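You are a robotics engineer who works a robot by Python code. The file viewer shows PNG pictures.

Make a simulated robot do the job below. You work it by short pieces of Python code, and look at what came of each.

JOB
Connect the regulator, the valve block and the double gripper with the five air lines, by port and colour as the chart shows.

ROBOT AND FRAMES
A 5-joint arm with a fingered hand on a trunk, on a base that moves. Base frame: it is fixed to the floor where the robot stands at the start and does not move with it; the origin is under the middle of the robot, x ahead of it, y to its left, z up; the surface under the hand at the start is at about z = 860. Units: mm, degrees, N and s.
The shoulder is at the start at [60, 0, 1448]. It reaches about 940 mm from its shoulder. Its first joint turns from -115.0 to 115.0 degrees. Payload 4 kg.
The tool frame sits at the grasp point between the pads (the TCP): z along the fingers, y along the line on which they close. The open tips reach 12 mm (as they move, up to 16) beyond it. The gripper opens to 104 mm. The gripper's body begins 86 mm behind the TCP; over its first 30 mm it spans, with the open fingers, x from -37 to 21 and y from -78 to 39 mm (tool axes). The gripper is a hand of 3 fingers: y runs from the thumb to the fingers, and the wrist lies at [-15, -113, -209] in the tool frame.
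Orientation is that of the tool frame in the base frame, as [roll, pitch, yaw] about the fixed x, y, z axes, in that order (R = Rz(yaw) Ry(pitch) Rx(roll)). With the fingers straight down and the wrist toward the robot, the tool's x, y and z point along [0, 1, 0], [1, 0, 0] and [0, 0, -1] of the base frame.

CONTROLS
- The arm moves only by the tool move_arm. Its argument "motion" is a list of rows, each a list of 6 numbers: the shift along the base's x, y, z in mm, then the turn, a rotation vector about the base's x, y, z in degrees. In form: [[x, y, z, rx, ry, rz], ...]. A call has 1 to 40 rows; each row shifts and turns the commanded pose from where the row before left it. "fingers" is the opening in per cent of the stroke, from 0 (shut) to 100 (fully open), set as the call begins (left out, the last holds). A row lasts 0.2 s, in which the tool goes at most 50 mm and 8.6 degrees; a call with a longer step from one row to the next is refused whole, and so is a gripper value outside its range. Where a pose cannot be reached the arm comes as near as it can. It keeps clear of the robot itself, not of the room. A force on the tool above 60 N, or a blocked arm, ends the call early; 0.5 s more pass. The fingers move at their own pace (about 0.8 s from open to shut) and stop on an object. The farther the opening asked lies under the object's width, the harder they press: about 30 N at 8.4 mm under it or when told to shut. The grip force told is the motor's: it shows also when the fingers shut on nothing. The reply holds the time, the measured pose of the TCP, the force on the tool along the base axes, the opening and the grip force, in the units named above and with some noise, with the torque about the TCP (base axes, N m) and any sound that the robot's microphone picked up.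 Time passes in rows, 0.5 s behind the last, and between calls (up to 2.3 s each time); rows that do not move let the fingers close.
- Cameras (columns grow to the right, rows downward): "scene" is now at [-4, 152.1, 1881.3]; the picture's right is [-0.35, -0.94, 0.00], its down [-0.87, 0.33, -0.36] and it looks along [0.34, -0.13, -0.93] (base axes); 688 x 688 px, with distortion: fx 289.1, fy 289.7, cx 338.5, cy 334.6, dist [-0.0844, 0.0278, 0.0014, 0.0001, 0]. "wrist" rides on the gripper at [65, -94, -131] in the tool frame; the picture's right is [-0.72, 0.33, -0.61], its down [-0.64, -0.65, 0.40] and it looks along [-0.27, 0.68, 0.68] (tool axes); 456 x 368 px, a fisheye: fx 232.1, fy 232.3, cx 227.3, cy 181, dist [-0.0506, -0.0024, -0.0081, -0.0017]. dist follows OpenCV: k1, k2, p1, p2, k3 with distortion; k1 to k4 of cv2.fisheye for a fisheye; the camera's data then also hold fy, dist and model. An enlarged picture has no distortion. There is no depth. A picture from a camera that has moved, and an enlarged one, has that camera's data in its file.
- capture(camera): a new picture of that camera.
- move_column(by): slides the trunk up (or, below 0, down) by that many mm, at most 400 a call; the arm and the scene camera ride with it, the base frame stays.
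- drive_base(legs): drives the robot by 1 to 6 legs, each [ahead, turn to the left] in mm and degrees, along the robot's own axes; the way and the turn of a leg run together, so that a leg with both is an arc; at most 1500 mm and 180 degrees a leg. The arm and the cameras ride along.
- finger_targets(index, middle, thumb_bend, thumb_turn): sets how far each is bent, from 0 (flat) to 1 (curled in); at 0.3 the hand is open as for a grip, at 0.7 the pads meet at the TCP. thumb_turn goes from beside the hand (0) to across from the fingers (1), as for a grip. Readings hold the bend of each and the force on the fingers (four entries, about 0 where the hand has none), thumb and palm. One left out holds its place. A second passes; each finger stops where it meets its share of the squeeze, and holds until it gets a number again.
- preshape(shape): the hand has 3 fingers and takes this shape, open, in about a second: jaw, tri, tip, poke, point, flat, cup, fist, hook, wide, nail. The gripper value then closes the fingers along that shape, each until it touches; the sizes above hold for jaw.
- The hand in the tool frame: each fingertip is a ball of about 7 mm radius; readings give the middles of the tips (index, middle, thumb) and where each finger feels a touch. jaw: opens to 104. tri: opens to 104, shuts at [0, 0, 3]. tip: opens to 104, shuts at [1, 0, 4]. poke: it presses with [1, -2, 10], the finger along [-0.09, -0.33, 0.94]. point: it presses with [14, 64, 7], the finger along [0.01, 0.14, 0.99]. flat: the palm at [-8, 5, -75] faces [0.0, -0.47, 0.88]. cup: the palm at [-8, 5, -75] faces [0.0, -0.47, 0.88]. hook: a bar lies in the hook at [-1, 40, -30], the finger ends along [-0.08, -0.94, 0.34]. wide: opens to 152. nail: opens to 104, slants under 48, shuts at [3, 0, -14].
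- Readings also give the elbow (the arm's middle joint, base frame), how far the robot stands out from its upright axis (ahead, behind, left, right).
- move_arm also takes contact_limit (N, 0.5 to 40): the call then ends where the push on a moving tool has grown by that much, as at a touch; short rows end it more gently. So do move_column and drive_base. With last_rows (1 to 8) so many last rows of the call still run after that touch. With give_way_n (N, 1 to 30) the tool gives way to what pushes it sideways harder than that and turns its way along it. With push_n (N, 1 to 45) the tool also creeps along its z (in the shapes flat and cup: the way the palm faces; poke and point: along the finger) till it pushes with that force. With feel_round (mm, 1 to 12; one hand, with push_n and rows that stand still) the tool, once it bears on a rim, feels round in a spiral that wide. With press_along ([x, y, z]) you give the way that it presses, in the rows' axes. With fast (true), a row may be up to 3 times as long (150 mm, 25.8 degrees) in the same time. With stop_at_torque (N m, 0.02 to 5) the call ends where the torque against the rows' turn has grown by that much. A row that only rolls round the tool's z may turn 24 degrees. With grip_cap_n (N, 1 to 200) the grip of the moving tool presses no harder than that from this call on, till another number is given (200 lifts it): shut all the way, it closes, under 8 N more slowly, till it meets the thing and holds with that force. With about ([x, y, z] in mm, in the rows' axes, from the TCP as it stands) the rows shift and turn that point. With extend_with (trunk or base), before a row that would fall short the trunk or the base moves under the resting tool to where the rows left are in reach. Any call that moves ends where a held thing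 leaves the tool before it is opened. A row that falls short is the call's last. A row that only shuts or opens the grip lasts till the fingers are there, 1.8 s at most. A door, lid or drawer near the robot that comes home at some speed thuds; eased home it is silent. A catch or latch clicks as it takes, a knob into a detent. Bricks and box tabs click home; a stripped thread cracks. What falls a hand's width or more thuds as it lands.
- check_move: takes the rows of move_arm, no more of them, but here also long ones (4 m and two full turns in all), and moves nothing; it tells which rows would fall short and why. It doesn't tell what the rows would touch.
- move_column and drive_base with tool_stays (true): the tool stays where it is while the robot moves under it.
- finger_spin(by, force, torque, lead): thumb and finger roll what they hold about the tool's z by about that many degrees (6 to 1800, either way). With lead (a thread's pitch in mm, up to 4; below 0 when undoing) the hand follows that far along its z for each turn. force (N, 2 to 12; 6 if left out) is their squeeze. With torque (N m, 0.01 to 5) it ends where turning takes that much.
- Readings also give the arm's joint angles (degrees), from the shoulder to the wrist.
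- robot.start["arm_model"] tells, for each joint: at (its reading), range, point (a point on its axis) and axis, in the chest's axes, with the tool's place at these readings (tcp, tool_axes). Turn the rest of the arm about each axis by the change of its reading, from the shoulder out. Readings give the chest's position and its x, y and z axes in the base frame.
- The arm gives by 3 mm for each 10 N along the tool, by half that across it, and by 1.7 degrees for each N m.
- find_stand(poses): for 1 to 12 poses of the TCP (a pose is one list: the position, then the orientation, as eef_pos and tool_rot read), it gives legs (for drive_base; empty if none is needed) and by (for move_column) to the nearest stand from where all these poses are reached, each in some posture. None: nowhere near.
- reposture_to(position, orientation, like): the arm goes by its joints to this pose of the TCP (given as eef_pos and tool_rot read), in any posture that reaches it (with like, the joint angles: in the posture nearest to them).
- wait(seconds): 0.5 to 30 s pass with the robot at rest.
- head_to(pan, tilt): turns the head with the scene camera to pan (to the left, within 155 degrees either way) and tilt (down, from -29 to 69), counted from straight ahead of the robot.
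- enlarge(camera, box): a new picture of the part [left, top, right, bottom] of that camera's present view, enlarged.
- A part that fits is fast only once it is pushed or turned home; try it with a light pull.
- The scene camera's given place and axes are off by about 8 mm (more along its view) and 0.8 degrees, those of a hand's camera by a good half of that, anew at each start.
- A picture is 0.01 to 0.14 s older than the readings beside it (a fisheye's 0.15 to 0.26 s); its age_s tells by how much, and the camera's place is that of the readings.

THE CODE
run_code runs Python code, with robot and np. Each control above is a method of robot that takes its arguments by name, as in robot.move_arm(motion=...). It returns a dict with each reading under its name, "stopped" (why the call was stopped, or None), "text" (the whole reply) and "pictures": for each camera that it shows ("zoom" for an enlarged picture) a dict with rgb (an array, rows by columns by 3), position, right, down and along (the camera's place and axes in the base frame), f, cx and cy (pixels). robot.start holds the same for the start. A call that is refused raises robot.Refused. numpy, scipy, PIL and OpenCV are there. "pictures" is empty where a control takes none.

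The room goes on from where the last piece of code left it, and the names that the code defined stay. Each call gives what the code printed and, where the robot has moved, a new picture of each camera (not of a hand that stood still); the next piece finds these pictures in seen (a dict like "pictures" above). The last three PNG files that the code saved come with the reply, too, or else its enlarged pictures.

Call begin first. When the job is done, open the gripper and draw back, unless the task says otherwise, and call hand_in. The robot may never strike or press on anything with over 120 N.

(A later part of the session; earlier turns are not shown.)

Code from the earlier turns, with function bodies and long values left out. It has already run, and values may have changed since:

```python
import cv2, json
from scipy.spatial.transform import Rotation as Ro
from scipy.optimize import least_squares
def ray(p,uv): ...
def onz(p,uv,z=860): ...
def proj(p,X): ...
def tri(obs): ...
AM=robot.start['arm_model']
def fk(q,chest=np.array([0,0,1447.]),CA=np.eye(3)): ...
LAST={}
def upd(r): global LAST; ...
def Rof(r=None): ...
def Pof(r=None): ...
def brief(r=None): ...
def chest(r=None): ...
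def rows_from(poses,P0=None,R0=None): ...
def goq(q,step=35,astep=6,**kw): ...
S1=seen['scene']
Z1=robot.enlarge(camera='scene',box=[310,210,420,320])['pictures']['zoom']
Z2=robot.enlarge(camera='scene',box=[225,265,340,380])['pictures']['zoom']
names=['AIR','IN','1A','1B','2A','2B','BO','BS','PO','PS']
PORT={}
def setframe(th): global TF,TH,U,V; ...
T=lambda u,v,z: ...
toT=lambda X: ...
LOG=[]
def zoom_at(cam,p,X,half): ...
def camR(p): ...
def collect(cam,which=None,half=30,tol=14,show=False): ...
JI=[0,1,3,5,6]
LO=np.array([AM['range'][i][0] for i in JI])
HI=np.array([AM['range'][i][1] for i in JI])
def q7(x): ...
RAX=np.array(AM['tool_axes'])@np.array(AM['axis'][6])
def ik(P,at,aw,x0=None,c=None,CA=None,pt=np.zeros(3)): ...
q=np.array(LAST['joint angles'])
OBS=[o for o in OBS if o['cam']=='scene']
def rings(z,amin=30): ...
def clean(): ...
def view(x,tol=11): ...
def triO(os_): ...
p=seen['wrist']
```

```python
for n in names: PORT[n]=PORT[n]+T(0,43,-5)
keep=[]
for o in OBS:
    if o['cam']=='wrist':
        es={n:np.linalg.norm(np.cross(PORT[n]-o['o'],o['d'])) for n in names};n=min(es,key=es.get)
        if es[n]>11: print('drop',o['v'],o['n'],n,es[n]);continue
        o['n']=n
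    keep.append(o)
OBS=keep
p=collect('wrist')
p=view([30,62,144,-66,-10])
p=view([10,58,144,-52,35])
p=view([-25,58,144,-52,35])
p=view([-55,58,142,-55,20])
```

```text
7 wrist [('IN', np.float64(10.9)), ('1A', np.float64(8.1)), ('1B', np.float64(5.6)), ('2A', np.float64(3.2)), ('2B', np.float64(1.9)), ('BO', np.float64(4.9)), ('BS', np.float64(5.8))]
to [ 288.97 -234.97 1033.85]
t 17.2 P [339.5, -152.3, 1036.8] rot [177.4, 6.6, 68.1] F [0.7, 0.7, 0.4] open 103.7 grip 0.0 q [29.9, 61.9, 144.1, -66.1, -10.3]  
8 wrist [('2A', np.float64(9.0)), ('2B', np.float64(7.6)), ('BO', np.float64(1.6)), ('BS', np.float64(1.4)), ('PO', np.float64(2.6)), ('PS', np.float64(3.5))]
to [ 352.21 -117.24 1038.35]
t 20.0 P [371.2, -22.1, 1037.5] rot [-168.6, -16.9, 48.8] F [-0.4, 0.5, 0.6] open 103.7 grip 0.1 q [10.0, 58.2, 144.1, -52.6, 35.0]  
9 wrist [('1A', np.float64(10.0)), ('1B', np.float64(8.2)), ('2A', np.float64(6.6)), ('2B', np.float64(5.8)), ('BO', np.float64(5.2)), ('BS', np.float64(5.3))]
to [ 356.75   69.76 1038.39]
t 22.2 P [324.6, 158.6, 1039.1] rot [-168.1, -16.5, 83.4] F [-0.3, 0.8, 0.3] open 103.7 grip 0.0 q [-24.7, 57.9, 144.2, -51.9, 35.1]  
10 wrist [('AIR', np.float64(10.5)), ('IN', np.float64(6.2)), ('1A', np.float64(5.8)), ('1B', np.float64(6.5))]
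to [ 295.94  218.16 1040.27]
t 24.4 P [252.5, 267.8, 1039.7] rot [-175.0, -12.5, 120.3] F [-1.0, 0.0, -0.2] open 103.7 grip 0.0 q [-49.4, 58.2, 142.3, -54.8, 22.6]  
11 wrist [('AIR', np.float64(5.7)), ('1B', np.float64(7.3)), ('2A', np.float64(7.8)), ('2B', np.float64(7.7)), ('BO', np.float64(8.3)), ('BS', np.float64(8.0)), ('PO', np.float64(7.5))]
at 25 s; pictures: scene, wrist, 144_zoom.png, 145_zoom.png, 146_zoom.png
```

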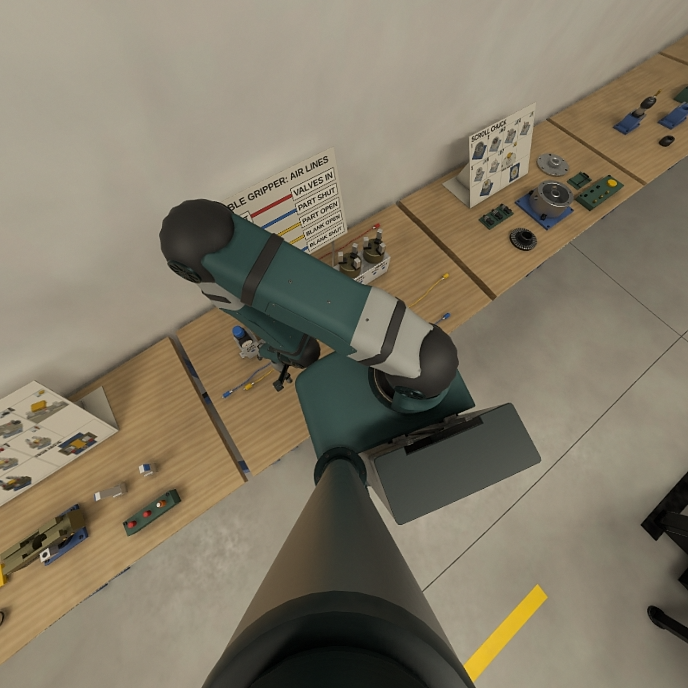

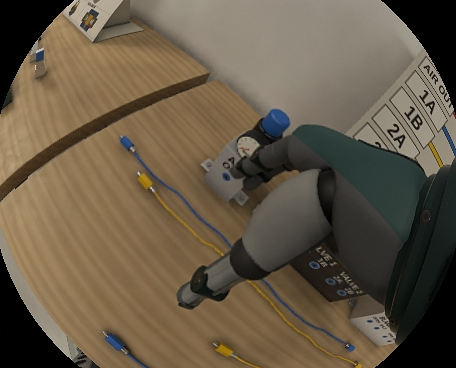

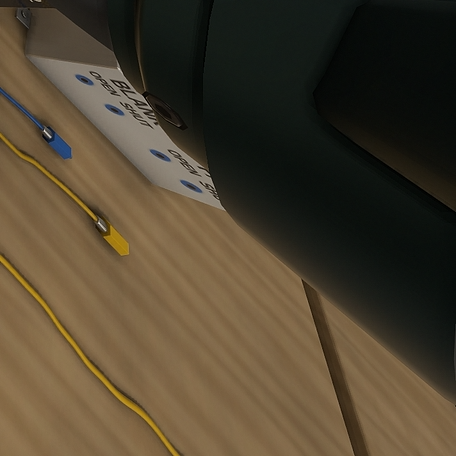

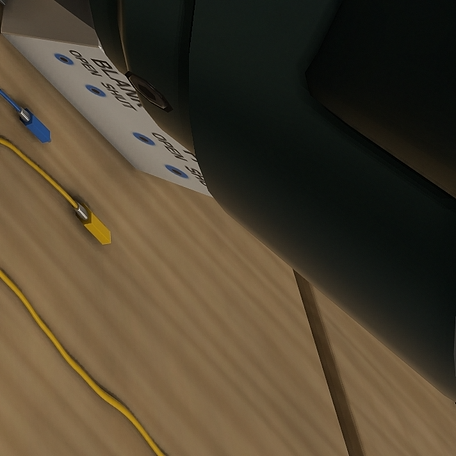

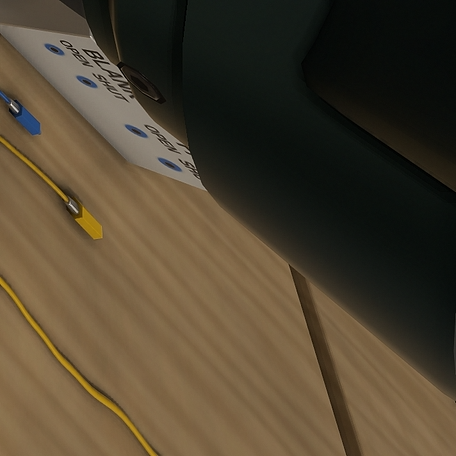

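```python
CAL={'wrist':np.zeros(6),'scene':np.zeros(6)}
def corr(o,d,Rc,k):
    Q=Rc@Ro.from_rotvec(np.radians(k[3:])).as_matrix()@Rc.T
    return o+Rc@k[:3],Q@d
def bundle(pv=(0.3,0.1),verbose=True):
    vs=sorted({o['v'] for o in OBS});vi={v:i for i,v in enumerate(vs)}
    def f(x,full=False):
        K={'wrist':x[:6],'scene':x[6:12]};X=x[12:42].reshape(10,3);D=x[42:].reshape(-1,6);r=[]
        for o in OBS:
            oo,d=corr(o['o'],o['d'],o['Rc'],K[o['cam']]+D[vi[o['v']]]);w=X[names.index(o['n'])]-oo
            r.append(np.cross(w,d)/np.linalg.norm(w)/0.0006)
        if full: return np.array(r)
        return np.r_[np.ravel(r),x[:3]/4,x[3:6]/0.5,x[6:9]/8,x[9:12]/0.8,(D/np.repeat(pv,3)).ravel()]
    x0=np.r_[CAL['wrist'],CAL['scene'],np.ravel([PORT[n] for n in names]),np.zeros(6*len(vs))]
    s=least_squares(f,x0,loss='soft_l1',f_scale=2);x=s.x
    C=np.linalg.inv(s.jac.T@s.jac);sd=np.sqrt(np.diag(C))
    CAL['wrist']=x[:6];CAL['scene']=x[6:12]
    print('wrist',x[:6],sd[:6]);print('scene',x[6:12],sd[6:12])
    for i,n in enumerate(names): PORT[n]=x[12+3*i:15+3*i];print(n,toT(PORT[n]),sd[12+3*i:15+3*i])
    print('res',np.linalg.norm(f(x,True),axis=1).round(1));print(x[42:].reshape(-1,6))
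bundle()
print(robot.check_move(motion=[[0,0,0,0,0,0]])['text'])
for r_,p_ in LOG: 
    print(r_['joint angles'],Pof(r_)-fk(r_['joint angles'],*chest(r_))[0],np.degrees(Ro.from_matrix(Rof(r_)@fk(r_['joint angles'],*chest(r_))[1].T).as_rotvec()),r_['chest position'],Rof(r_).T@(p_['position']-Pof(r_)))
```

```text
wrist [ 1.16  1.34 -2.58 -0.08  0.44  0.09] [1.75 0.82 2.66 0.12 0.15 0.09]
scene [-3.04  5.13  1.1  -0.8  -0.38 -0.46] [6.6  7.34 3.32 0.4  0.36 0.18]
AIR [451.84 230.59 915.9 ] [2.22 2.65 4.55]
IN [453.46 111.5  915.03] [2.34 1.87 4.34]
1A [454.12  61.91 915.03] [2.46 1.57 4.36]
1B [454.34  22.07 915.31] [2.55 1.33 4.34]
2A [454.84 -27.59 915.39] [2.68 1.03 4.35]
2B [455.11 -67.29 915.62] [2.79 0.81 4.35]
BO [ 456.43 -198.99  915.88] [3.24 0.67 4.46]
BS [ 456.68 -242.65  916.13] [3.4  0.93 4.49]
PO [ 457.42 -308.52  916.03] [3.72 1.52 4.59]
PS [ 457.47 -351.82  916.55] [3.91 1.94 4.66]
res [0.2 0.1 0.2 0.1 0.  0.1 0.3 0.3 0.2 0.2 0.8 0.5 0.7 0.1 1.1 0.1 0.7 0.5 0.4 0.5 0.3 0.2 0.3 0.7 0.6 0.2 0.2 0.2 0.5 0.4 0.1 0.4 0.6 1.  0.3 0.9 0.1 0.1 0.3
 0.7 0.4 0.1 0.4 1.  0.4 0.1 0.3 0.2 0.5 0.1 0.1 0.3 0.1 0.1 0.1]
[[-0.    0.01  0.   -0.01 -0.01 -0.01]
 [ 0.57  1.    0.57 -0.36  0.37 -0.11]
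 [-0.09 -0.12  0.07  0.1  -0.06 -0.01]
 [-0.08  0.1  -0.05 -0.07 -0.05 -0.01]
 [-0.   -0.24 -0.18  0.08 -0.03  0.12]
 [ 0.   -0.22 -0.15  0.08 -0.03  0.12]
 [-0.1  -0.01  0.45 -0.01  0.09 -0.08]
 [-0.04 -0.02 -0.64  0.02 -0.09  0.  ]
 [-0.15  0.08  0.06 -0.04 -0.08 -0.05]
 [ 0.05 -0.11 -0.11  0.02  0.1   0.03]]
every row is in reach
fingertips at the last pose, as now bent (base frame): [[300.0, 304.0, 1033.0], [309.0, 290.0, 1028.0], [203.0, 238.0, 1043.0]]
[24.8, 67.5, 0.0, 144.0, 0.0, -71.0, 0.6] [0.41 1.93 0.36] [-0.16  0.07  0.06] [0.2, -1.0, 1447.0] [  63.73  -93.36 -130.57]
[24.8, 67.5, 0.0, 144.0, 0.0, -71.0, 0.6] [0.41 1.93 0.36] [-0.16  0.07  0.06] [0.2, -1.0, 1447.0] [  95.01 -381.51 -881.65]
[-9.8, 63.9, 0.0, 139.9, 0.0, -63.8, 0.6] [0.45 1.59 0.41] [-0.08 -0.02  0.16] [0.0, -1.0, 1447.0] [  64.48  -93.48 -131.64]
[-9.8, 63.9, 0.0, 139.9, 0.0, -63.8, 0.6] [0.45 1.59 0.41] [-0.08 -0.02  0.16] [0.0, -1.0, 1447.0] [  64.48  -93.48 -131.64]
[-45.0, 64.0, 0.0, 140.4, 0.0, -64.3, -0.2] [0.15 0.86 0.19] [ 0.17 -0.13  0.05] [0.1, -1.1, 1447.0] [  66.17  -91.76 -131.97]
[-30.1, 61.9, 0.0, 141.7, 0.0, -61.7, -34.8] [0.04 2.16 0.12] [ 0.    0.13 -0.  ] [0.1, -1.1, 1447.0] [  65.72  -93.65 -131.08]
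[5.2, 61.9, 0.0, 141.9, 0.0, -61.8, -35.1] [-1.33  2.22 -0.92] [ 0.03  0.   -0.08] [0.0, -1.3, 1447.0] [  63.49  -94.24 -131.1 ]
[5.2, 61.9, 0.0, 141.9, 0.0, -61.8, -35.1] [-1.33  2.22 -0.92] [ 0.03  0.   -0.08] [0.0, -1.3, 1447.0] [  63.49  -94.24 -131.1 ]
[30.0, 62.1, 0.0, 144.2, 0.0, -66.3, -10.3] [0.13 0.39 1.31] [-0.11 -0.03 -0.02] [0.1, -1.0, 1447.0] [  65.65  -93.76 -131.21]
[10.0, 58.2, 0.0, 144.1, 0.0, -52.6, 35.0] [ 0.8   0.7  -0.96] [ 0.05 -0.07 -0.05] [0.1, -1.1, 1447.0] [  65.44  -94.18 -131.31]
[-24.9, 57.8, 0.0, 144.2, 0.0, -51.8, 35.2] [0.54 1.2  0.64] [-0.05 -0.02  0.07] [0.2, -1.2, 1447.0] [  66.46  -93.9  -130.48]
[-49.5, 58.3, 0.0, 142.3, 0.0, -54.8, 22.8] [-0.62 -0.15  0.96] [-0.    0.07 -0.02] [0.2, 0.4, 1447.0] [  65.94  -92.61 -129.44]
at 25 s; pictures: scene, wrist
```

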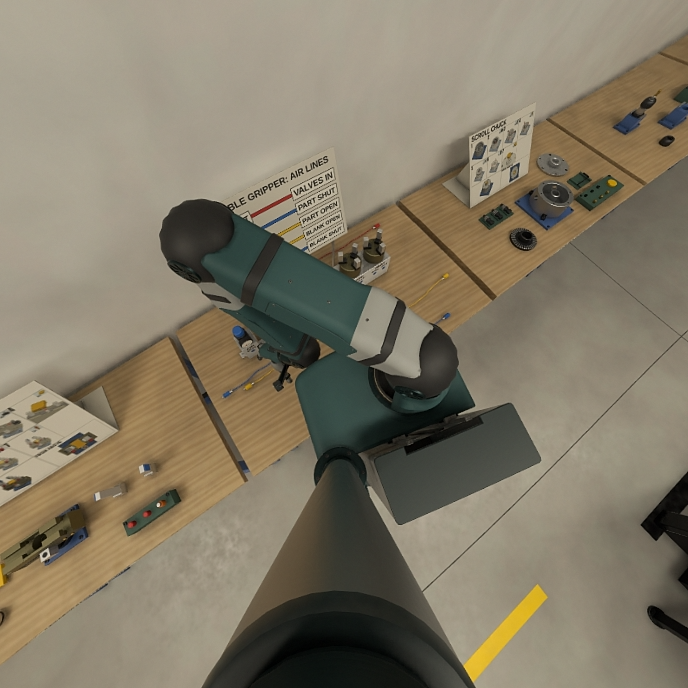

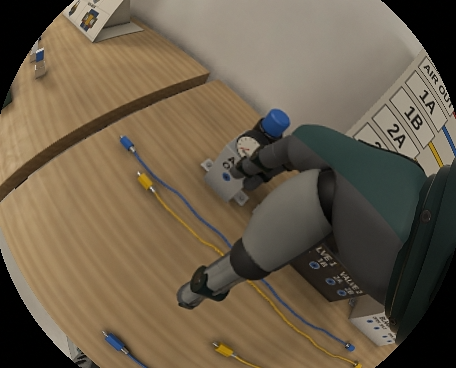

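```python
def fix(p,cam,parent=None):
    Rc=camR(parent or p);k=CAL[cam];Q=Rc@Ro.from_rotvec(np.radians(k[3:])).as_matrix()@Rc.T
    z=dict(p);z['position']=np.array(p['position'])+Rc@k[:3]
    for a in('right','down','along'): z[a]=Q@p[a]
    z['cam']=cam;return z
def cap(cam): return fix(robot.capture(camera=cam)['pictures'][cam],cam)
def zoom(p,X=None,half=38,uv=None):
    uv=proj(p,X) if uv is None else uv;h,w=p['rgb'].shape[:2]
    cx=min(max(uv[0],half),w-half);cy=min(max(uv[1],half),h-half)
    z=robot.enlarge(camera=p['cam'],box=[int(cx-half),int(cy-half),int(cx-half)+2*half,int(cy-half)+2*half])['pictures']['zoom']
    return fix(z,p['cam'])
print(np.array(camR(Z1))-camR(S1))
for i in range(3): print(robot.capture(camera='wrist')['pictures']['wrist']['position'])
r=goq(q7([-20,64,138,-62,0]));print(r['text'])
r=goq(q7([18,68,133,-60,0]));upd(robot.wait(seconds=.5))
Wa=cap('wrist')
Sa=fix(S1,'scene')
for n,(p,uv) in dict(blueR=(Z1,(339,567)),yelR=(Z1,(462,539))).items():
    X=onz(fix(p,'scene'),uv,875);print(n,toT(X));globals()['Za_'+n]=zoom(Wa,X,half=25)
```

```text
[[0. 0. 0.]
 [0. 0. 0.]
 [0. 0. 0.]]
[ 164.8  256.9 1187.8]
[ 164.8  256.9 1187.8]
[ 164.8  256.9 1187.8]
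t 26.8 P [382.9, 133.4, 1018.9] rot [177.0, -0.1, 110.0] F [-1.0, 0.4, 0.4] open 103.7 grip 0.0 q [-20.0, 63.7, 138.0, -61.7, -0.1]  
clock: 26.8
eef_pos: [382.9, 133.4, 1018.9]
tool_rot: [177.0, -0.1, 110.0]
contact_force: [-1.0, 0.4, 0.4]
ft_torque: [0.02, 0.01, -0.02]
opening: 103.7
gripper_force: 0.0
shape: jaw
bend: [0.3, 0.3, 0.3, 0.97]
finger forces: [0.0, 0.0, 0.0, 0.0, 0.2, 0.0]
fingertips: [[6.4, 57.8, 3.5], [-10.9, 59.0, 3.3], [0.1, -58.8, 2.0]]
joint angles: [-20.0, 63.7, 0.0, 138.0, 0.0, -61.7, -0.1]
elbow: [363.0, 111.0, 1562.8]
joints allow a turn about the tool's z of: [0.0, 0.0]
trunk travel left (down, up): [-961.0, 29.0]
robot x, y, heading: [1.3, -2.4, 0.3]
stands out: [459.0, 286.0, 326.0, 326.0]
chest position: [0.3, 0.2, 1447.0]
chest axes: [[1.0, 0.0, -0.0001], [0.0, 1.0, -0.0001], [0.0001, 0.0001, 1.0]]
head pan, tilt: [-20.5, 68.8]
t 28.6 P [405.7, -93.5, 989.6] rot [178.0, -0.3, 72.1] F [-0.5, -0.2, -0.5] open 103.7 grip 0.0 q [17.5, 68.3, 132.7, -60.0, 0.4]  
blueR [ 400.33 -223.11  875.  ]
yelR [ 371.4 -299.4  875. ]
at 29 s; pictures: scene, wrist, 157_zoom.png, 158_zoom.png
```

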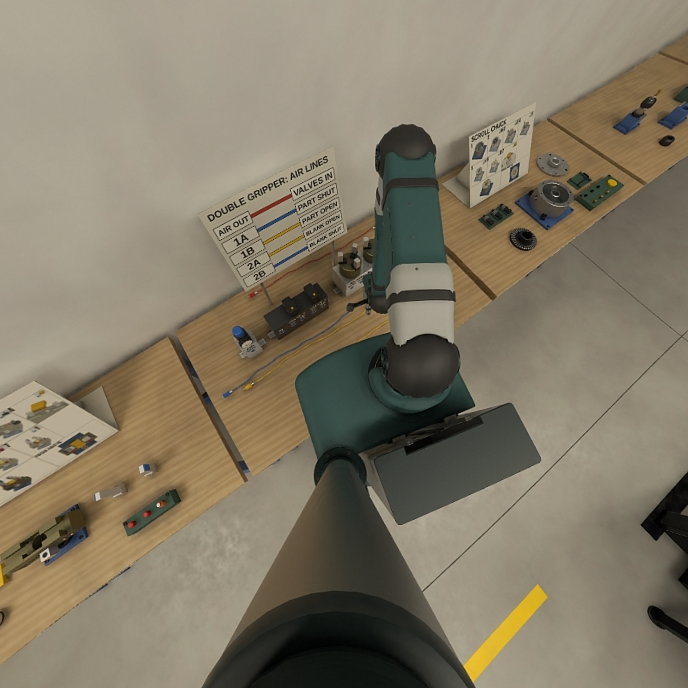

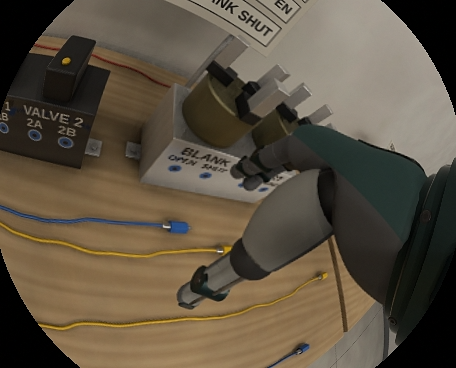

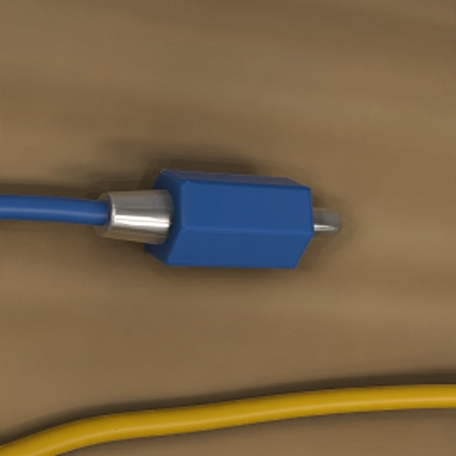

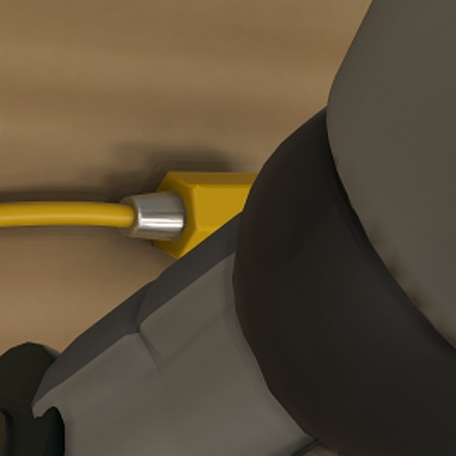

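```python
p=collect('wrist',which=['1B','2A','2B','BO','BS'],tol=6)
r=goq(q7([42,70,131,-60,-10]));upd(robot.wait(seconds=.5))
p=collect('wrist',which=['2B','BO','BS','PO','PS'],tol=6)
Wb=cap('wrist')
Zb=zoom(Wb,T(400,-223,875),half=25)
Zb2=zoom(Wb,T(371,-299,875),half=25)
Zb3=zoom(Wb,T(480,-330,950),half=100)
```

```text
12 wrist [('2A', np.float64(1.8)), ('2B', np.float64(2.0)), ('BO', np.float64(3.3)), ('BS', np.float64(4.0))]
t 30.6 P [331.5, -234.3, 975.0] rot [178.7, 6.2, 55.7] F [0.1, -1.0, -0.4] open 103.7 grip 0.0 q [42.2, 70.3, 130.8, -59.8, -10.0]  
13 wrist [('BO', np.float64(1.5)), ('BS', np.float64(2.2)), ('PO', np.float64(3.3)), ('PS', np.float64(3.9))]
at 31 s; pictures: scene, wrist, 173_zoom.png, 174_zoom.png, 175_zoom.png
```

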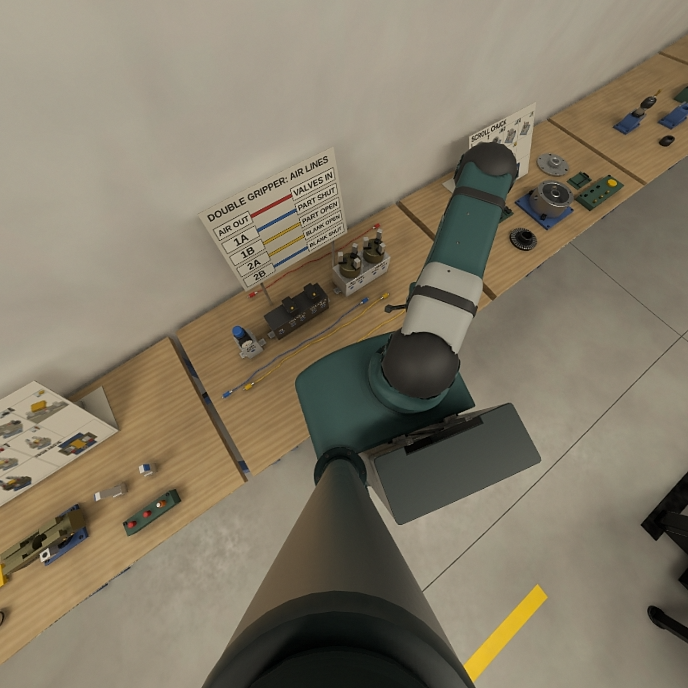

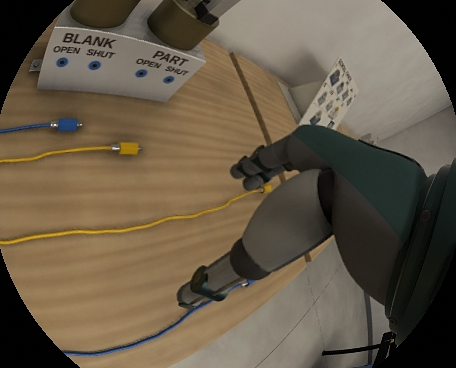

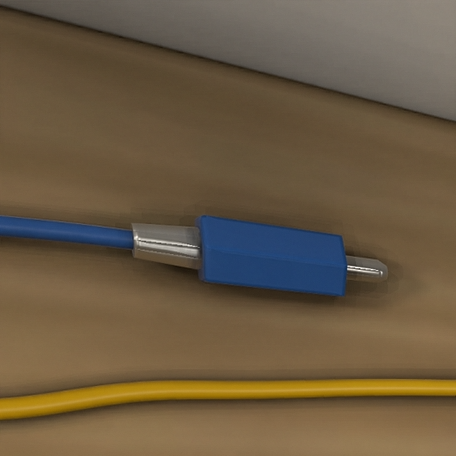

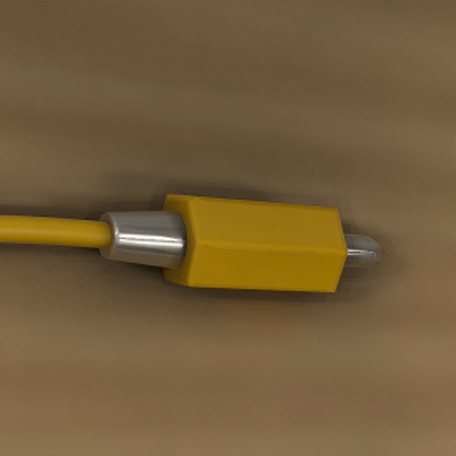

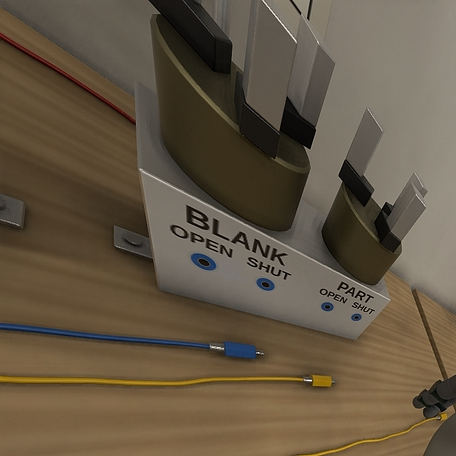

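```python
def unfix(z):
    k=CAL[z['cam']];Rc=camR(z)@Ro.from_rotvec(np.radians(k[3:])).as_matrix().T
    p=dict(z);p['right'],p['down'],p['along']=Rc.T;p['position']=z['position']-Rc@k[:3];return p
raws={n:unfix(globals()[n]) for n in ['Za_blueR','Zb','Zb2','Zb3','Wa','Wb']}
_fix=fix
def fix(p,cam):
    z=_fix(p,cam);z['raw']=p;return z
def refix(z): return fix(z['raw'],z['cam'])
bundle(pv=(0.2,0.06))
for n in raws: globals()[n]=fix(raws[n],'wrist')
for n,a,b in [('topRearFar',(183,182),(202,215)),('topFrontFar',(311,188),(342,236)),('topRearNear',(186,225),(207,252)),('topFrontNear',(314,232),(347,267)),('edgeRear',(166,265),(203,282)),('edgeFront',(296,267),(342,296)),('tip',(340,221),(389,271)),('ferr',(105,213),(134,239))]:
    X,e=tri([(Za_blueR,a),(Zb,b)]);print(n,toT(X),e)
Z1f=fix(Z1,'scene');Z2f=fix(Z2,'scene')
for n,a,b in [('gFL',(223,547),(158,290)),('gFR',(476,390),(359,338)),('gTFL',(225,468),(139,167)),('gTFR',(497,299),(390,299)),('jawF',(292,322),(283,0))]:
    X,e=tri([(Z1f,a),(Zb3,b)]);print(n,toT(X),e)
```

```text
wrist [ 1.08  1.74 -2.52 -0.02  0.49  0.12] [1.31 0.56 1.7  0.07 0.1  0.06]
scene [-1.8   4.1   2.08 -0.85 -0.45 -0.44] [6.23 7.05 2.49 0.38 0.34 0.14]
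AIR [452.   230.31 915.93] [1.52 1.73 3.13]
IN [453.45 111.29 915.25] [1.54 1.18 2.89]
1A [454.16  61.76 915.17] [1.59 0.97 2.84]
1B [454.32  21.92 915.52] [1.62 0.8  2.78]
2A [454.78 -27.67 915.7 ] [1.66 0.63 2.72]
2B [455.   -67.34 915.95] [1.71 0.5  2.69]
BO [ 456.26 -198.86  916.24] [1.88 0.37 2.61]
BS [ 456.49 -242.38  916.52] [1.96 0.49 2.61]
PO [ 456.99 -307.79  916.72] [2.17 0.79 2.64]
PS [ 456.82 -350.73  917.44] [2.32 1.05 2.69]
res [0.2 0.2 0.2 0.1 0.1 0.2 0.2 0.2 0.1 0.3 1.2 1.  0.9 0.1 1.5 0.1 1.  0.7 0.6 0.8 0.4 0.3 0.7 1.  0.8 0.4 0.2 0.2 0.8 0.7 0.3 0.5 1.2 1.4 0.3 1.  0.6 0.5 0.7
 1.  0.7 0.1 0.6 1.  0.6 0.3 0.5 0.3 0.7 0.1 0.2 0.4 0.2 0.2 0.3 0.7 0.2 0.5 0.3 0.2 0.3 0.3 0.4]
[[-0.    0.    0.   -0.   -0.   -0.  ]
 [ 0.45  1.    0.31 -0.35  0.41 -0.08]
 [-0.04 -0.1   0.06  0.08 -0.03 -0.01]
 [-0.08  0.13 -0.05 -0.08 -0.05 -0.  ]
 [-0.01 -0.26 -0.12  0.09 -0.03  0.1 ]
 [-0.01 -0.25 -0.09  0.09 -0.03  0.12]
 [-0.08 -0.03  0.43 -0.    0.04 -0.03]
 [-0.09 -0.05 -0.48  0.02 -0.12  0.02]
 [-0.14  0.07  0.03 -0.03 -0.07 -0.03]
 [ 0.07 -0.09 -0.09  0.01  0.11 -0.  ]
 [-0.02  0.15  0.02 -0.02  0.   -0.07]
 [ 0.1  -0.01  0.    0.    0.04  0.02]]
topRearFar [ 404.02 -210.54  880.25] [0.19, 0.19]
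topFrontFar [ 404.93 -234.04  879.87] [0.28, 0.28]
topRearNear [ 397.11 -211.3   878.3 ] [0.89, 0.89]
topFrontNear [ 397.52 -234.41  879.06] [0.47, 0.47]
edgeRear [ 392.35 -210.5   873.38] [0.51, 0.51]
edgeFront [ 393.14 -233.93  873.49] [0.51, 0.51]
tip [ 402.14 -243.92  872.58] [0.25, 0.25]
ferr [ 400.42 -200.67  873.15] [0.25, 0.25]
gFL [ 456.1  -172.04  868.01] [1.09, 1.09]
gFR [ 446.72 -368.82  888.47] [1.5, 1.5]
gTFL [ 457.66 -172.21  965.4 ] [0.67, 0.67]
gTFR [ 458.91 -376.93  966.01] [0.57, 0.57]
jawF [ 462.98 -219.74 1068.38] [1.46, 1.46]
at 31 s; pictures: none, as the robot has not moved
```

```python
r=upd(robot.move_arm(motion=[[0,0,0,0,0,0]]*5,fingers=15));print(r['text'])
E=[];C=[]
for i in range(8):
    r=upd(robot.wait(seconds=.5));p=robot.capture(camera='wrist')['pictures']['wrist']
    print(r['eef_pos'],r['tool_rot'],p['position'],p['along']*100,r['joint angles'])
Wc=cap('wrist')
z=zoom(Wc,uv=(240,215),half=75)
```

```text
clock: 33.5
eef_pos: [331.2, -234.8, 975.2]
tool_rot: [178.7, 6.3, 55.7]
contact_force: [0.3, -0.5, -0.5]
mean force: [0.02, -0.1, -0.17]
ft_torque: [-0.02, 0.01, -0.03]
opening: 15.7
gripper_force: 0.0
shape: jaw
bend: [0.65, 0.64, 0.64, 1.0]
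finger forces: [0.0, 0.0, 0.0, 0.0, 0.0, 0.0]
fingertips: [[5.6, 14.8, 3.7], [-10.8, 15.4, 4.2], [-0.4, -16.6, 2.2]]
joint angles: [42.3, 70.3, 0.0, 130.8, 0.0, -59.8, -10.1]
elbow: [306.1, -224.4, 1527.9]
joints allow a turn about the tool's z of: [0.0, 0.0]
trunk travel left (down, up): [-961.0, 29.0]
robot x, y, heading: [1.3, -2.4, 0.3]
stands out: [385.0, 286.0, 326.0, 326.0]
chest position: [-0.5, 0.5, 1448.4]
chest axes: [[1.0, 0.0, 0.0], [0.0, 1.0, 0.0], [0.0, 0.0, 1.0]]
head pan, tilt: [-20.5, 68.8]
[331.2, -234.8, 975.2] [178.7, 6.3, 55.7] [ 294.5 -114.  1097.5] [ 38.52 -67.44 -63.  ] [42.3, 70.3, 0.0, 130.8, 0.0, -59.8, -10.1]
[331.2, -234.8, 975.2] [178.7, 6.3, 55.7] [ 294.5 -114.  1097.5] [ 38.52 -67.44 -63.  ] [42.3, 70.3, 0.0, 130.8, 0.0, -59.8, -10.1]
[331.2, -234.8, 975.2] [178.7, 6.3, 55.7] [ 294.5 -114.  1097.5] [ 38.52 -67.44 -63.  ] [42.3, 70.3, 0.0, 130.8, 0.0, -59.8, -10.1]
[331.2, -234.8, 975.2] [178.7, 6.3, 55.7] [ 294.5 -114.  1097.5] [ 38.52 -67.44 -63.  ] [42.3, 70.3, 0.0, 130.8, 0.0, -59.8, -10.1]
[331.2, -234.8, 975.2] [178.7, 6.3, 55.7] [ 294.5 -114.  1097.5] [ 38.52 -67.44 -63.  ] [42.3, 70.3, 0.0, 130.8, 0.0, -59.8, -10.1]
[331.2, -234.8, 975.2] [178.7, 6.3, 55.7] [ 294.5 -114.  1097.5] [ 38.52 -67.44 -63.  ] [42.3, 70.3, 0.0, 130.8, 0.0, -59.8, -10.1]
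[331.2, -234.8, 975.2] [178.7, 6.3, 55.7] [ 294.5 -114.  1097.5] [ 38.52 -67.44 -63.  ] [42.3, 70.3, 0.0, 130.8, 0.0, -59.8, -10.1]
[331.2, -234.8, 975.2] [178.7, 6.3, 55.7] [ 294.5 -114.  1097.5] [ 38.52 -67.44 -63.  ] [42.3, 70.3, 0.0, 130.8, 0.0, -59.8, -10.1]
at 38 s; pictures: scene, wrist, 195_zoom.png
```

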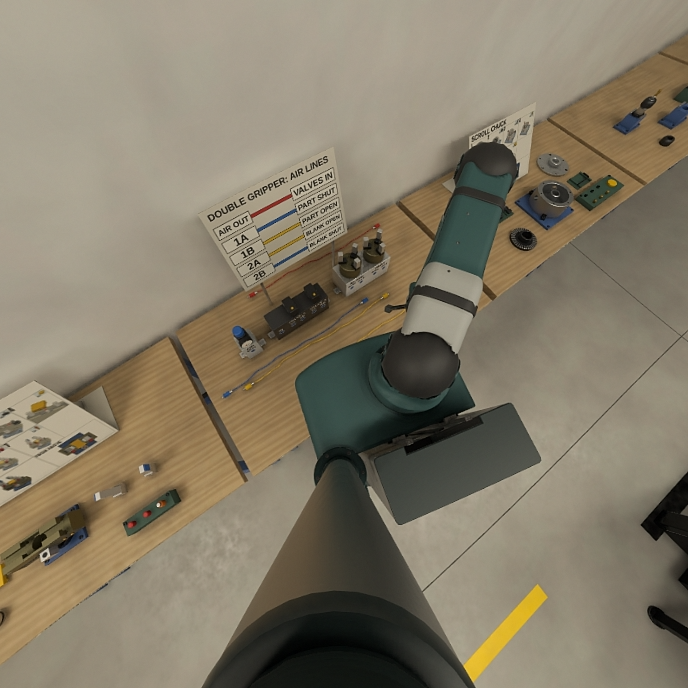

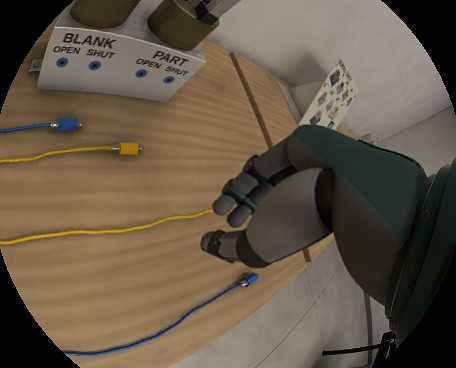

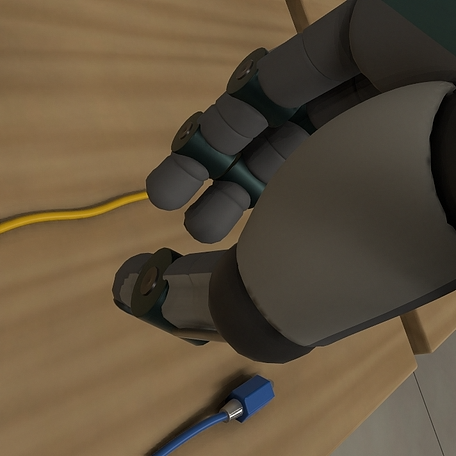

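```python
PAIRS=[(Pof(r_),Rof(r_),p_['position'],camR(p_)) for r_,p_ in LOG if p_.get('model')=='fisheye']
KIN=[]
def upd(r):
    global LAST,CP
    LAST=dict(r)
    p=r.get('pictures',{}).get('wrist') or robot.capture(camera='wrist')['pictures']['wrist']
    CP=p
    if not any(np.allclose(a[0],Pof(r)) for a in PAIRS[-3:]): PAIRS.append((Pof(r),Rof(r),p['position'],camR(p)))
    return r
def handeye():
    global HR,HT
    HR=Ro.from_matrix([R.T@Rc for P,R,o,Rc in PAIRS]).mean().as_matrix()
    ts=np.array([(Rc@HR.T).T@(o-P) for P,R,o,Rc in PAIRS]);HT=ts.mean(0)
    return HT,ts.std(0),np.degrees(Ro.from_matrix([HR.T@R.T@Rc for P,R,o,Rc in PAIRS]).as_rotvec()).std(0),len(ts)
print(handeye())
def pose(p=None):
    p=p or CP;R=Ro.from_matrix(camR(p)@HR.T).as_matrix();return p['position']-R@HT,R
upd(robot.wait(seconds=.5))
print(pose()[0],toT(pose()[0]))
def path(P1,at,aw1,pt=np.zeros(3),step=20,astep=5,n=None):
    """straight line of tool point pt to P1, tool vector at turned to aw1; rows on the arm's 5-joint manifold"""
    c,CA=chest();P0,R0=pose();x=np.array(LAST['joint angles'])[JI]
    at=np.array(at,float);at/=np.linalg.norm(at);a0=R0@at;p0=P0+R0@pt
    aw1=a0 if aw1 is None else np.array(aw1,float)/np.linalg.norm(aw1)
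    x,e=ik(p0,at,a0,x,c,CA,pt);start=fk(q7(x),c,CA)
    rv=np.cross(a0,aw1);an=np.arctan2(np.linalg.norm(rv),a0@aw1);rv=rv/(np.linalg.norm(rv)+1e-12)*an
    n=n or max(1,int(np.ceil(max(np.linalg.norm(P1-p0)/step,np.degrees(an)/astep))))
    while True:
        xs=[];xi=x
        for i in range(1,n+1):
            xi,e=ik(p0+(P1-p0)*i/n,at,Ro.from_rotvec(rv*i/n).apply(a0),xi,c,CA,pt)
            if e>0.5: raise Exception(f'IK {i}/{n} err {e:.1f} {xi}')
            xs.append(xi)
        rows=np.array(rows_from([fk(q7(xi),c,CA) for xi in xs],*start))
        if np.linalg.norm(rows[:,3:],axis=1).max()<8 and np.linalg.norm(rows[:,:3],axis=1).max()<48: return rows,xs
        n*=2
        if n>200: raise Exception('jump in IK')
def run(rows,v=True,**kw):
    rows=np.array(rows,float)
    for i in range(0,len(rows),40):
        r=upd(robot.move_arm(motion=rows[i:i+40].tolist(),**kw))
        if r['stopped']: break
    extra=[l for l in r['text'].split('\n') if l.split(':')[0] not in STD]
    if v or r['stopped'] or extra:
        brief(r);print('   T',toT(pose()[0]),*extra)
    return r
STD={'clock','eef_pos','tool_rot','contact_force','mean force','ft_torque','opening','gripper_force','shape','bend','finger forces','fingertips','joint angles','elbow',"joints allow a turn about the tool's z of",'trunk travel left (down, up)','robot x, y, heading','stands out','chest position','chest axes','head pan, tilt'}
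def line(P1,at,aw1=None,pt=np.zeros(3),step=20,astep=5,n=None,v=True,**kw):
    rows,xs=path(np.array(P1,float),at,aw1,pt,step,astep,n);return run(rows,v=v,**kw)
EX,EY,EZ=np.eye(3)
P,R=pose()
r=line([P[0],P[1],895],EX)
r=line([P[0],P[1],868],EX,step=1.5,contact_limit=2);print(r['text'])
P,R=pose()
print([ (P+R@np.array(t))[2]-7 for t in r['fingertips']])
```

```text
(array([  65.04,  -93.69, -131.15]), array([0.89, 0.78, 0.73]), array([0.08, 0.05, 0.11]), 13)
[ 329.81 -233.55  976.38] [ 258.66 -310.5   976.38]
t 39.5 P [331.1, -235.9, 897.0] rot [178.7, 6.3, 55.6] F [0.3, 1.2, -0.9] open 15.7 grip 0.1 q [42.3, 84.0, 118.4, -61.2, -10.1]  
   T [ 259.25 -311.91  896.5 ]
t 43.8 P [329.5, -233.7, 873.2] rot [178.7, 6.2, 55.7] F [0.5, -0.4, 0.6] open 16.3 grip 0.1 q [42.1, 88.0, 114.6, -61.4, -10.0] STOP: stopped in row 19: the force on the tool changed by as much as was asked; the commanded pose now lies on the row's line, as far along as the tool got
   T [ 258.77 -310.07  872.59] touch: [-, -, [4.1, -19.3, 11.0]] stopped in row 19: the force on the tool changed by as much as was asked; the commanded pose now lies on the row's line, as far along as the tool got
clock: 43.8
eef_pos: [329.5, -233.7, 873.2]
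tool_rot: [178.7, 6.2, 55.7]
contact_force: [0.5, -0.4, 0.6]
ft_torque: [0.0, 0.02, 0.02]
opening: 16.3
gripper_force: 0.1
shape: jaw
bend: [0.65, 0.64, 0.64, 1.0]
finger forces: [0.0, 0.0, 0.0, 0.0, 0.4, 0.0]
fingertips: [[5.6, 14.8, 3.7], [-10.8, 15.4, 4.2], [-0.4, -16.6, 2.2]]
touch: [-, -, [4.1, -19.3, 11.0]]
joint angles: [42.1, 88.0, 0.0, 114.6, 0.0, -61.4, -10.0]
elbow: [312.8, -228.7, 1421.2]
joints allow a turn about the tool's z of: [0.0, 0.0]
trunk travel left (down, up): [-961.0, 29.0]
robot x, y, heading: [1.3, -2.4, 0.3]
stands out: [392.0, 286.0, 326.0, 326.0]
chest position: [-0.5, 0.5, 1448.4]
chest axes: [[1.0, 0.0, 0.0], [0.0, 1.0, 0.0], [0.0, 0.0, 1.0]]
head pan, tilt: [-20.5, 68.8]
stopped in row 19: the force on the tool changed by as much as was asked; the commanded pose now lies on the row's line, as far along as the tool got
[np.float64(861.6672577673248), np.float64(862.9579293619958), np.float64(863.036785341414)]
at 44 s; pictures: scene, wrist
```

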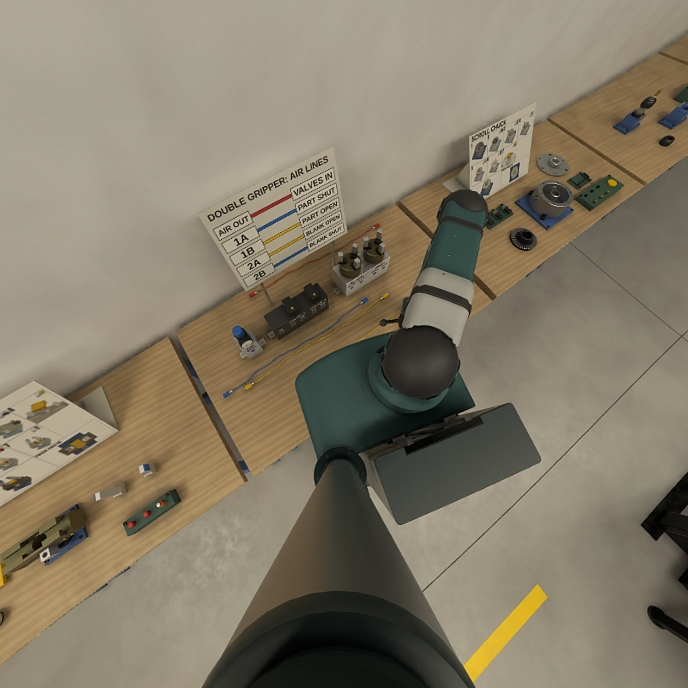

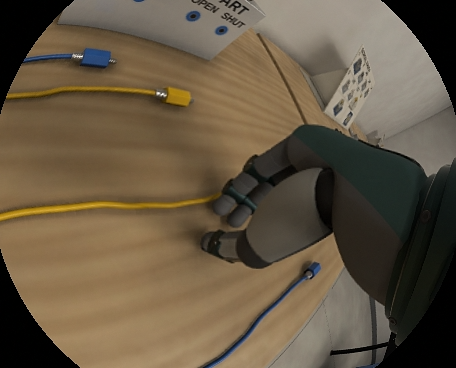

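```python
print('touch z',(P+R@np.array([4.1,-19.3,11.0]))[2],(Pof()+Rof()@np.array([4.1,-19.3,11.0]))[2])
r=line(P+[0,0,6],EX)
upd(robot.wait(seconds=.5))
p=collect('wrist',which=['BS','PO','PS'],tol=8)
Wd=cap('wrist')
Zd1=zoom(Wd,uv=(95,60),half=35)
Zd2=zoom(Wd,uv=(172,96),half=35)
Zd3=zoom(Wd,uv=(228,225),half=45)
for t in LAST['fingertips']: print(proj(Zd3,pose()[0]+pose()[1]@np.array(t)))
```

```text
touch z 860.7383586197734 861.3890523283515
t 44.3 P [329.2, -232.9, 879.4] rot [178.6, 6.2, 55.7] F [0.0, 0.4, -0.7] open 16.6 grip 0.0 q [42.1, 87.1, 115.6, -61.5, -10.0]  
   T [ 259.07 -309.87  879.5 ]
14 wrist [('PO', np.float64(3.2)), ('PS', np.float64(4.2))]
[181.65 122.78]
[249.97 178.77]
[144.06 289.19]
at 45 s; pictures: scene, wrist, 212_zoom.png, 213_zoom.png, 214_zoom.png
```

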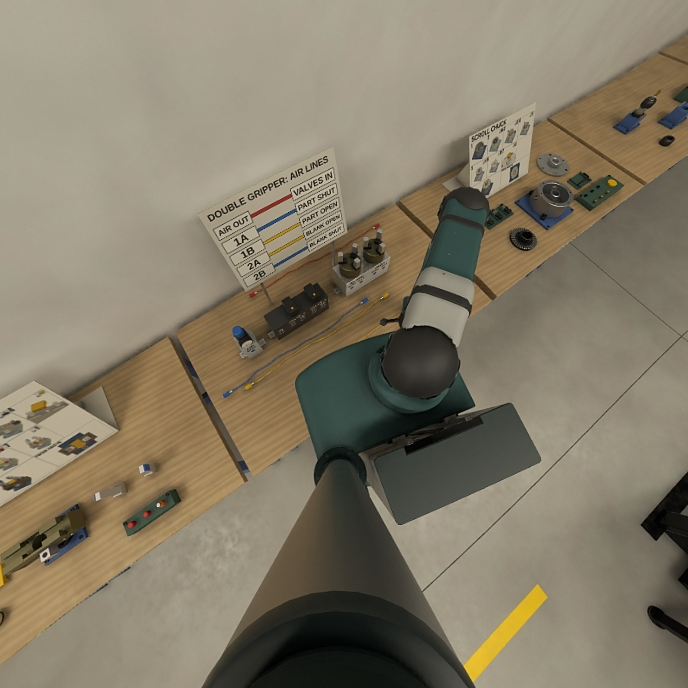

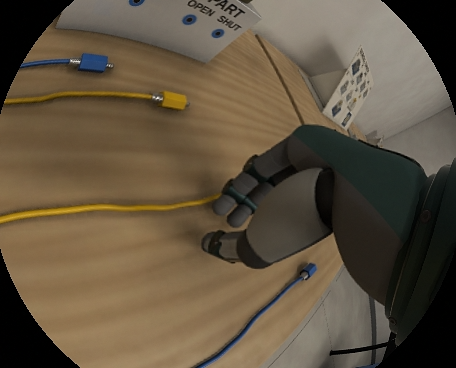

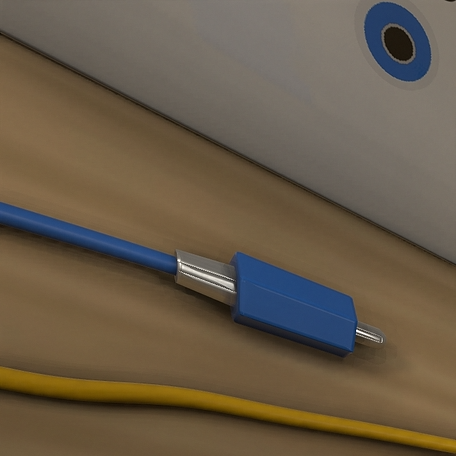

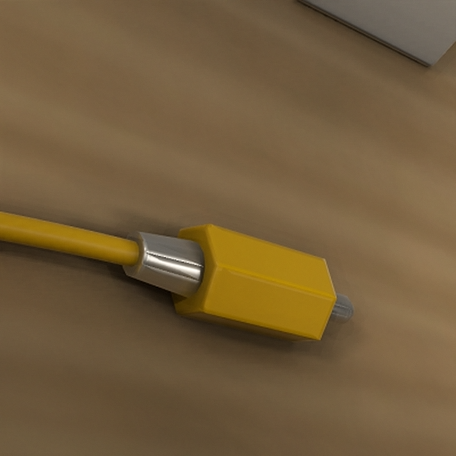

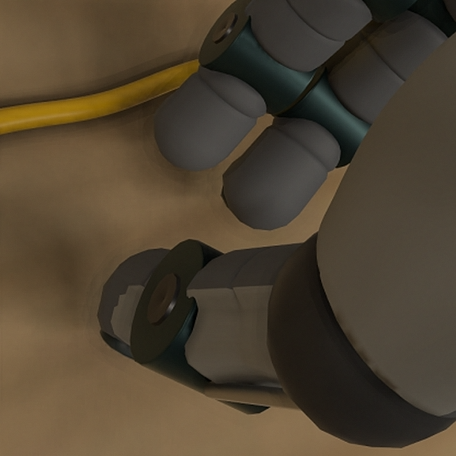

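```python
def addobs(v,z,n,uv,sig=1.0):
    raw=z['raw'];OBS.append(dict(v=v,cam=z['cam'],n=n,o=np.array(raw['position']),d=ray(raw,uv),Rc=camR(raw),s=sig))
XP={}  # extra points: name -> (guess, z prior)
for n,zp,a,b,d in [('btip',867.5,(340,221),(389,271),(383,338)),('bferr',867.5,(105,213),(134,239),(176,267)),('bEF',867.5,(296,267),(342,296),(350,355)),('bTRF',874.5,(183,182),(202,215),(238,252))]:
    if n=='bEF': d=None
    XP[n]=[T(403,-220,870),zp]
    addobs(12,Za_blueR,n,a,2);addobs(13,Zb,n,b,2)
    if d: addobs(14,Zd1,n,d,2)
for n,zp,b,d in [('ytip',867.5,(380,251),(353,311)),('yTFN',874.5,(346,250),(335,296)),('yTRN',874.5,(197,243),(216,264)),('yTFF',874.5,(339,208),(326,259))]:
    XP[n]=[T(375,-300,870),zp];addobs(13,Zb2,n,b,2);addobs(14,Zd2,n,d,2)
addobs(14,Zd1,'BS',rings(Zd1)[0][0])
Pn,Rn=pose()
FT=[(np.array(t),Rn.T@(Zd3['raw']['position']-Pn),Rn.T@ray(Zd3['raw'],uv),Rn.T@camR(Zd3['raw'])) for t,uv in zip(LAST['fingertips'],[(197,128),(263,188),(147,297)])]
def bundle(pv=(0.4,0.06),res=False):
    vs=sorted({o['v'] for o in OBS});vi={v:i for i,v in enumerate(vs)};pn=names+list(XP);N=len(pn)
    oo=np.array([o['o'] for o in OBS]);dd=np.array([o['d'] for o in OBS]);RC=np.array([o['Rc'] for o in OBS])
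    iv=np.array([vi[o['v']] for o in OBS]);ip=np.array([pn.index(o['n']) for o in OBS]);ic=np.array([o['cam']=='scene' for o in OBS]).astype(int);sg=np.array([o.get('s',1) for o in OBS])
    dc=np.einsum('nji,nj->ni',RC,dd)
    def f(x,full=False):
        K=x[:12].reshape(2,6);X=x[12:12+3*N].reshape(N,3);D=x[12+3*N:].reshape(-1,6)
        k=K[ic]+D[iv];o=oo+np.einsum('nij,nj->ni',RC,k[:,:3]);d=np.einsum('nij,nj->ni',RC,Ro.from_rotvec(np.radians(k[:,3:])).apply(dc))
        w=X[ip]-o;r=np.cross(w,d)/np.linalg.norm(w,axis=1)[:,None]/0.0005/sg[:,None]
        ft=[]
        for t,o_,d_,Rc in FT:
            a,b=corr(o_,d_,Rc,K[0]);ft.append(np.cross(t-a,b)/1.0)
        if full: return r,np.array(ft)
        zp=[(X[10+i,2]-XP[n][1])/0.6 for i,n in enumerate(XP)]
        return np.r_[r.ravel(),np.ravel(ft),zp,(X[:10,2]-X[:10,2].mean())/0.15,x[:3]/4,x[3:6]/0.5,x[6:9]/8,x[9:12]/0.8,(D/np.repeat(pv,3)).ravel()]
    x0=np.r_[CAL['wrist'],CAL['scene'],np.ravel([PORT[n] for n in names]+[XP[n][0] for n in XP]),np.zeros(6*len(vs))]
    s=least_squares(f,x0,loss='soft_l1',f_scale=2);x=s.x
    C=np.linalg.inv(s.jac.T@s.jac);sd=np.sqrt(np.diag(C))
    CAL['wrist']=x[:6];CAL['scene']=x[6:12]
    print('cost',s.cost);print('wrist',x[:6],sd[:6]);print('scene',x[6:12],sd[6:12])
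    for i,n in enumerate(pn):
        X=x[12+3*i:15+3*i]
        if n in PORT: PORT[n]=X
        else: XP[n][0]=X
        print(n,toT(X),sd[12+3*i:15+3*i])
    if res:
        r,ft=f(x,True);print('res',np.linalg.norm(r,axis=1).round(1));print(ft);print(x[12+3*N:].reshape(-1,6))
bundle(res=True)
```

```text
Traceback (most recent call last):
  File "code19", line 12, in <module>
    addobs(14,Zd1,'BS',rings(Zd1)[0][0])
                       ~~~~~~~~~~^^^
IndexError: list index out of range
at 45 s; pictures: none, as the robot has not moved
```

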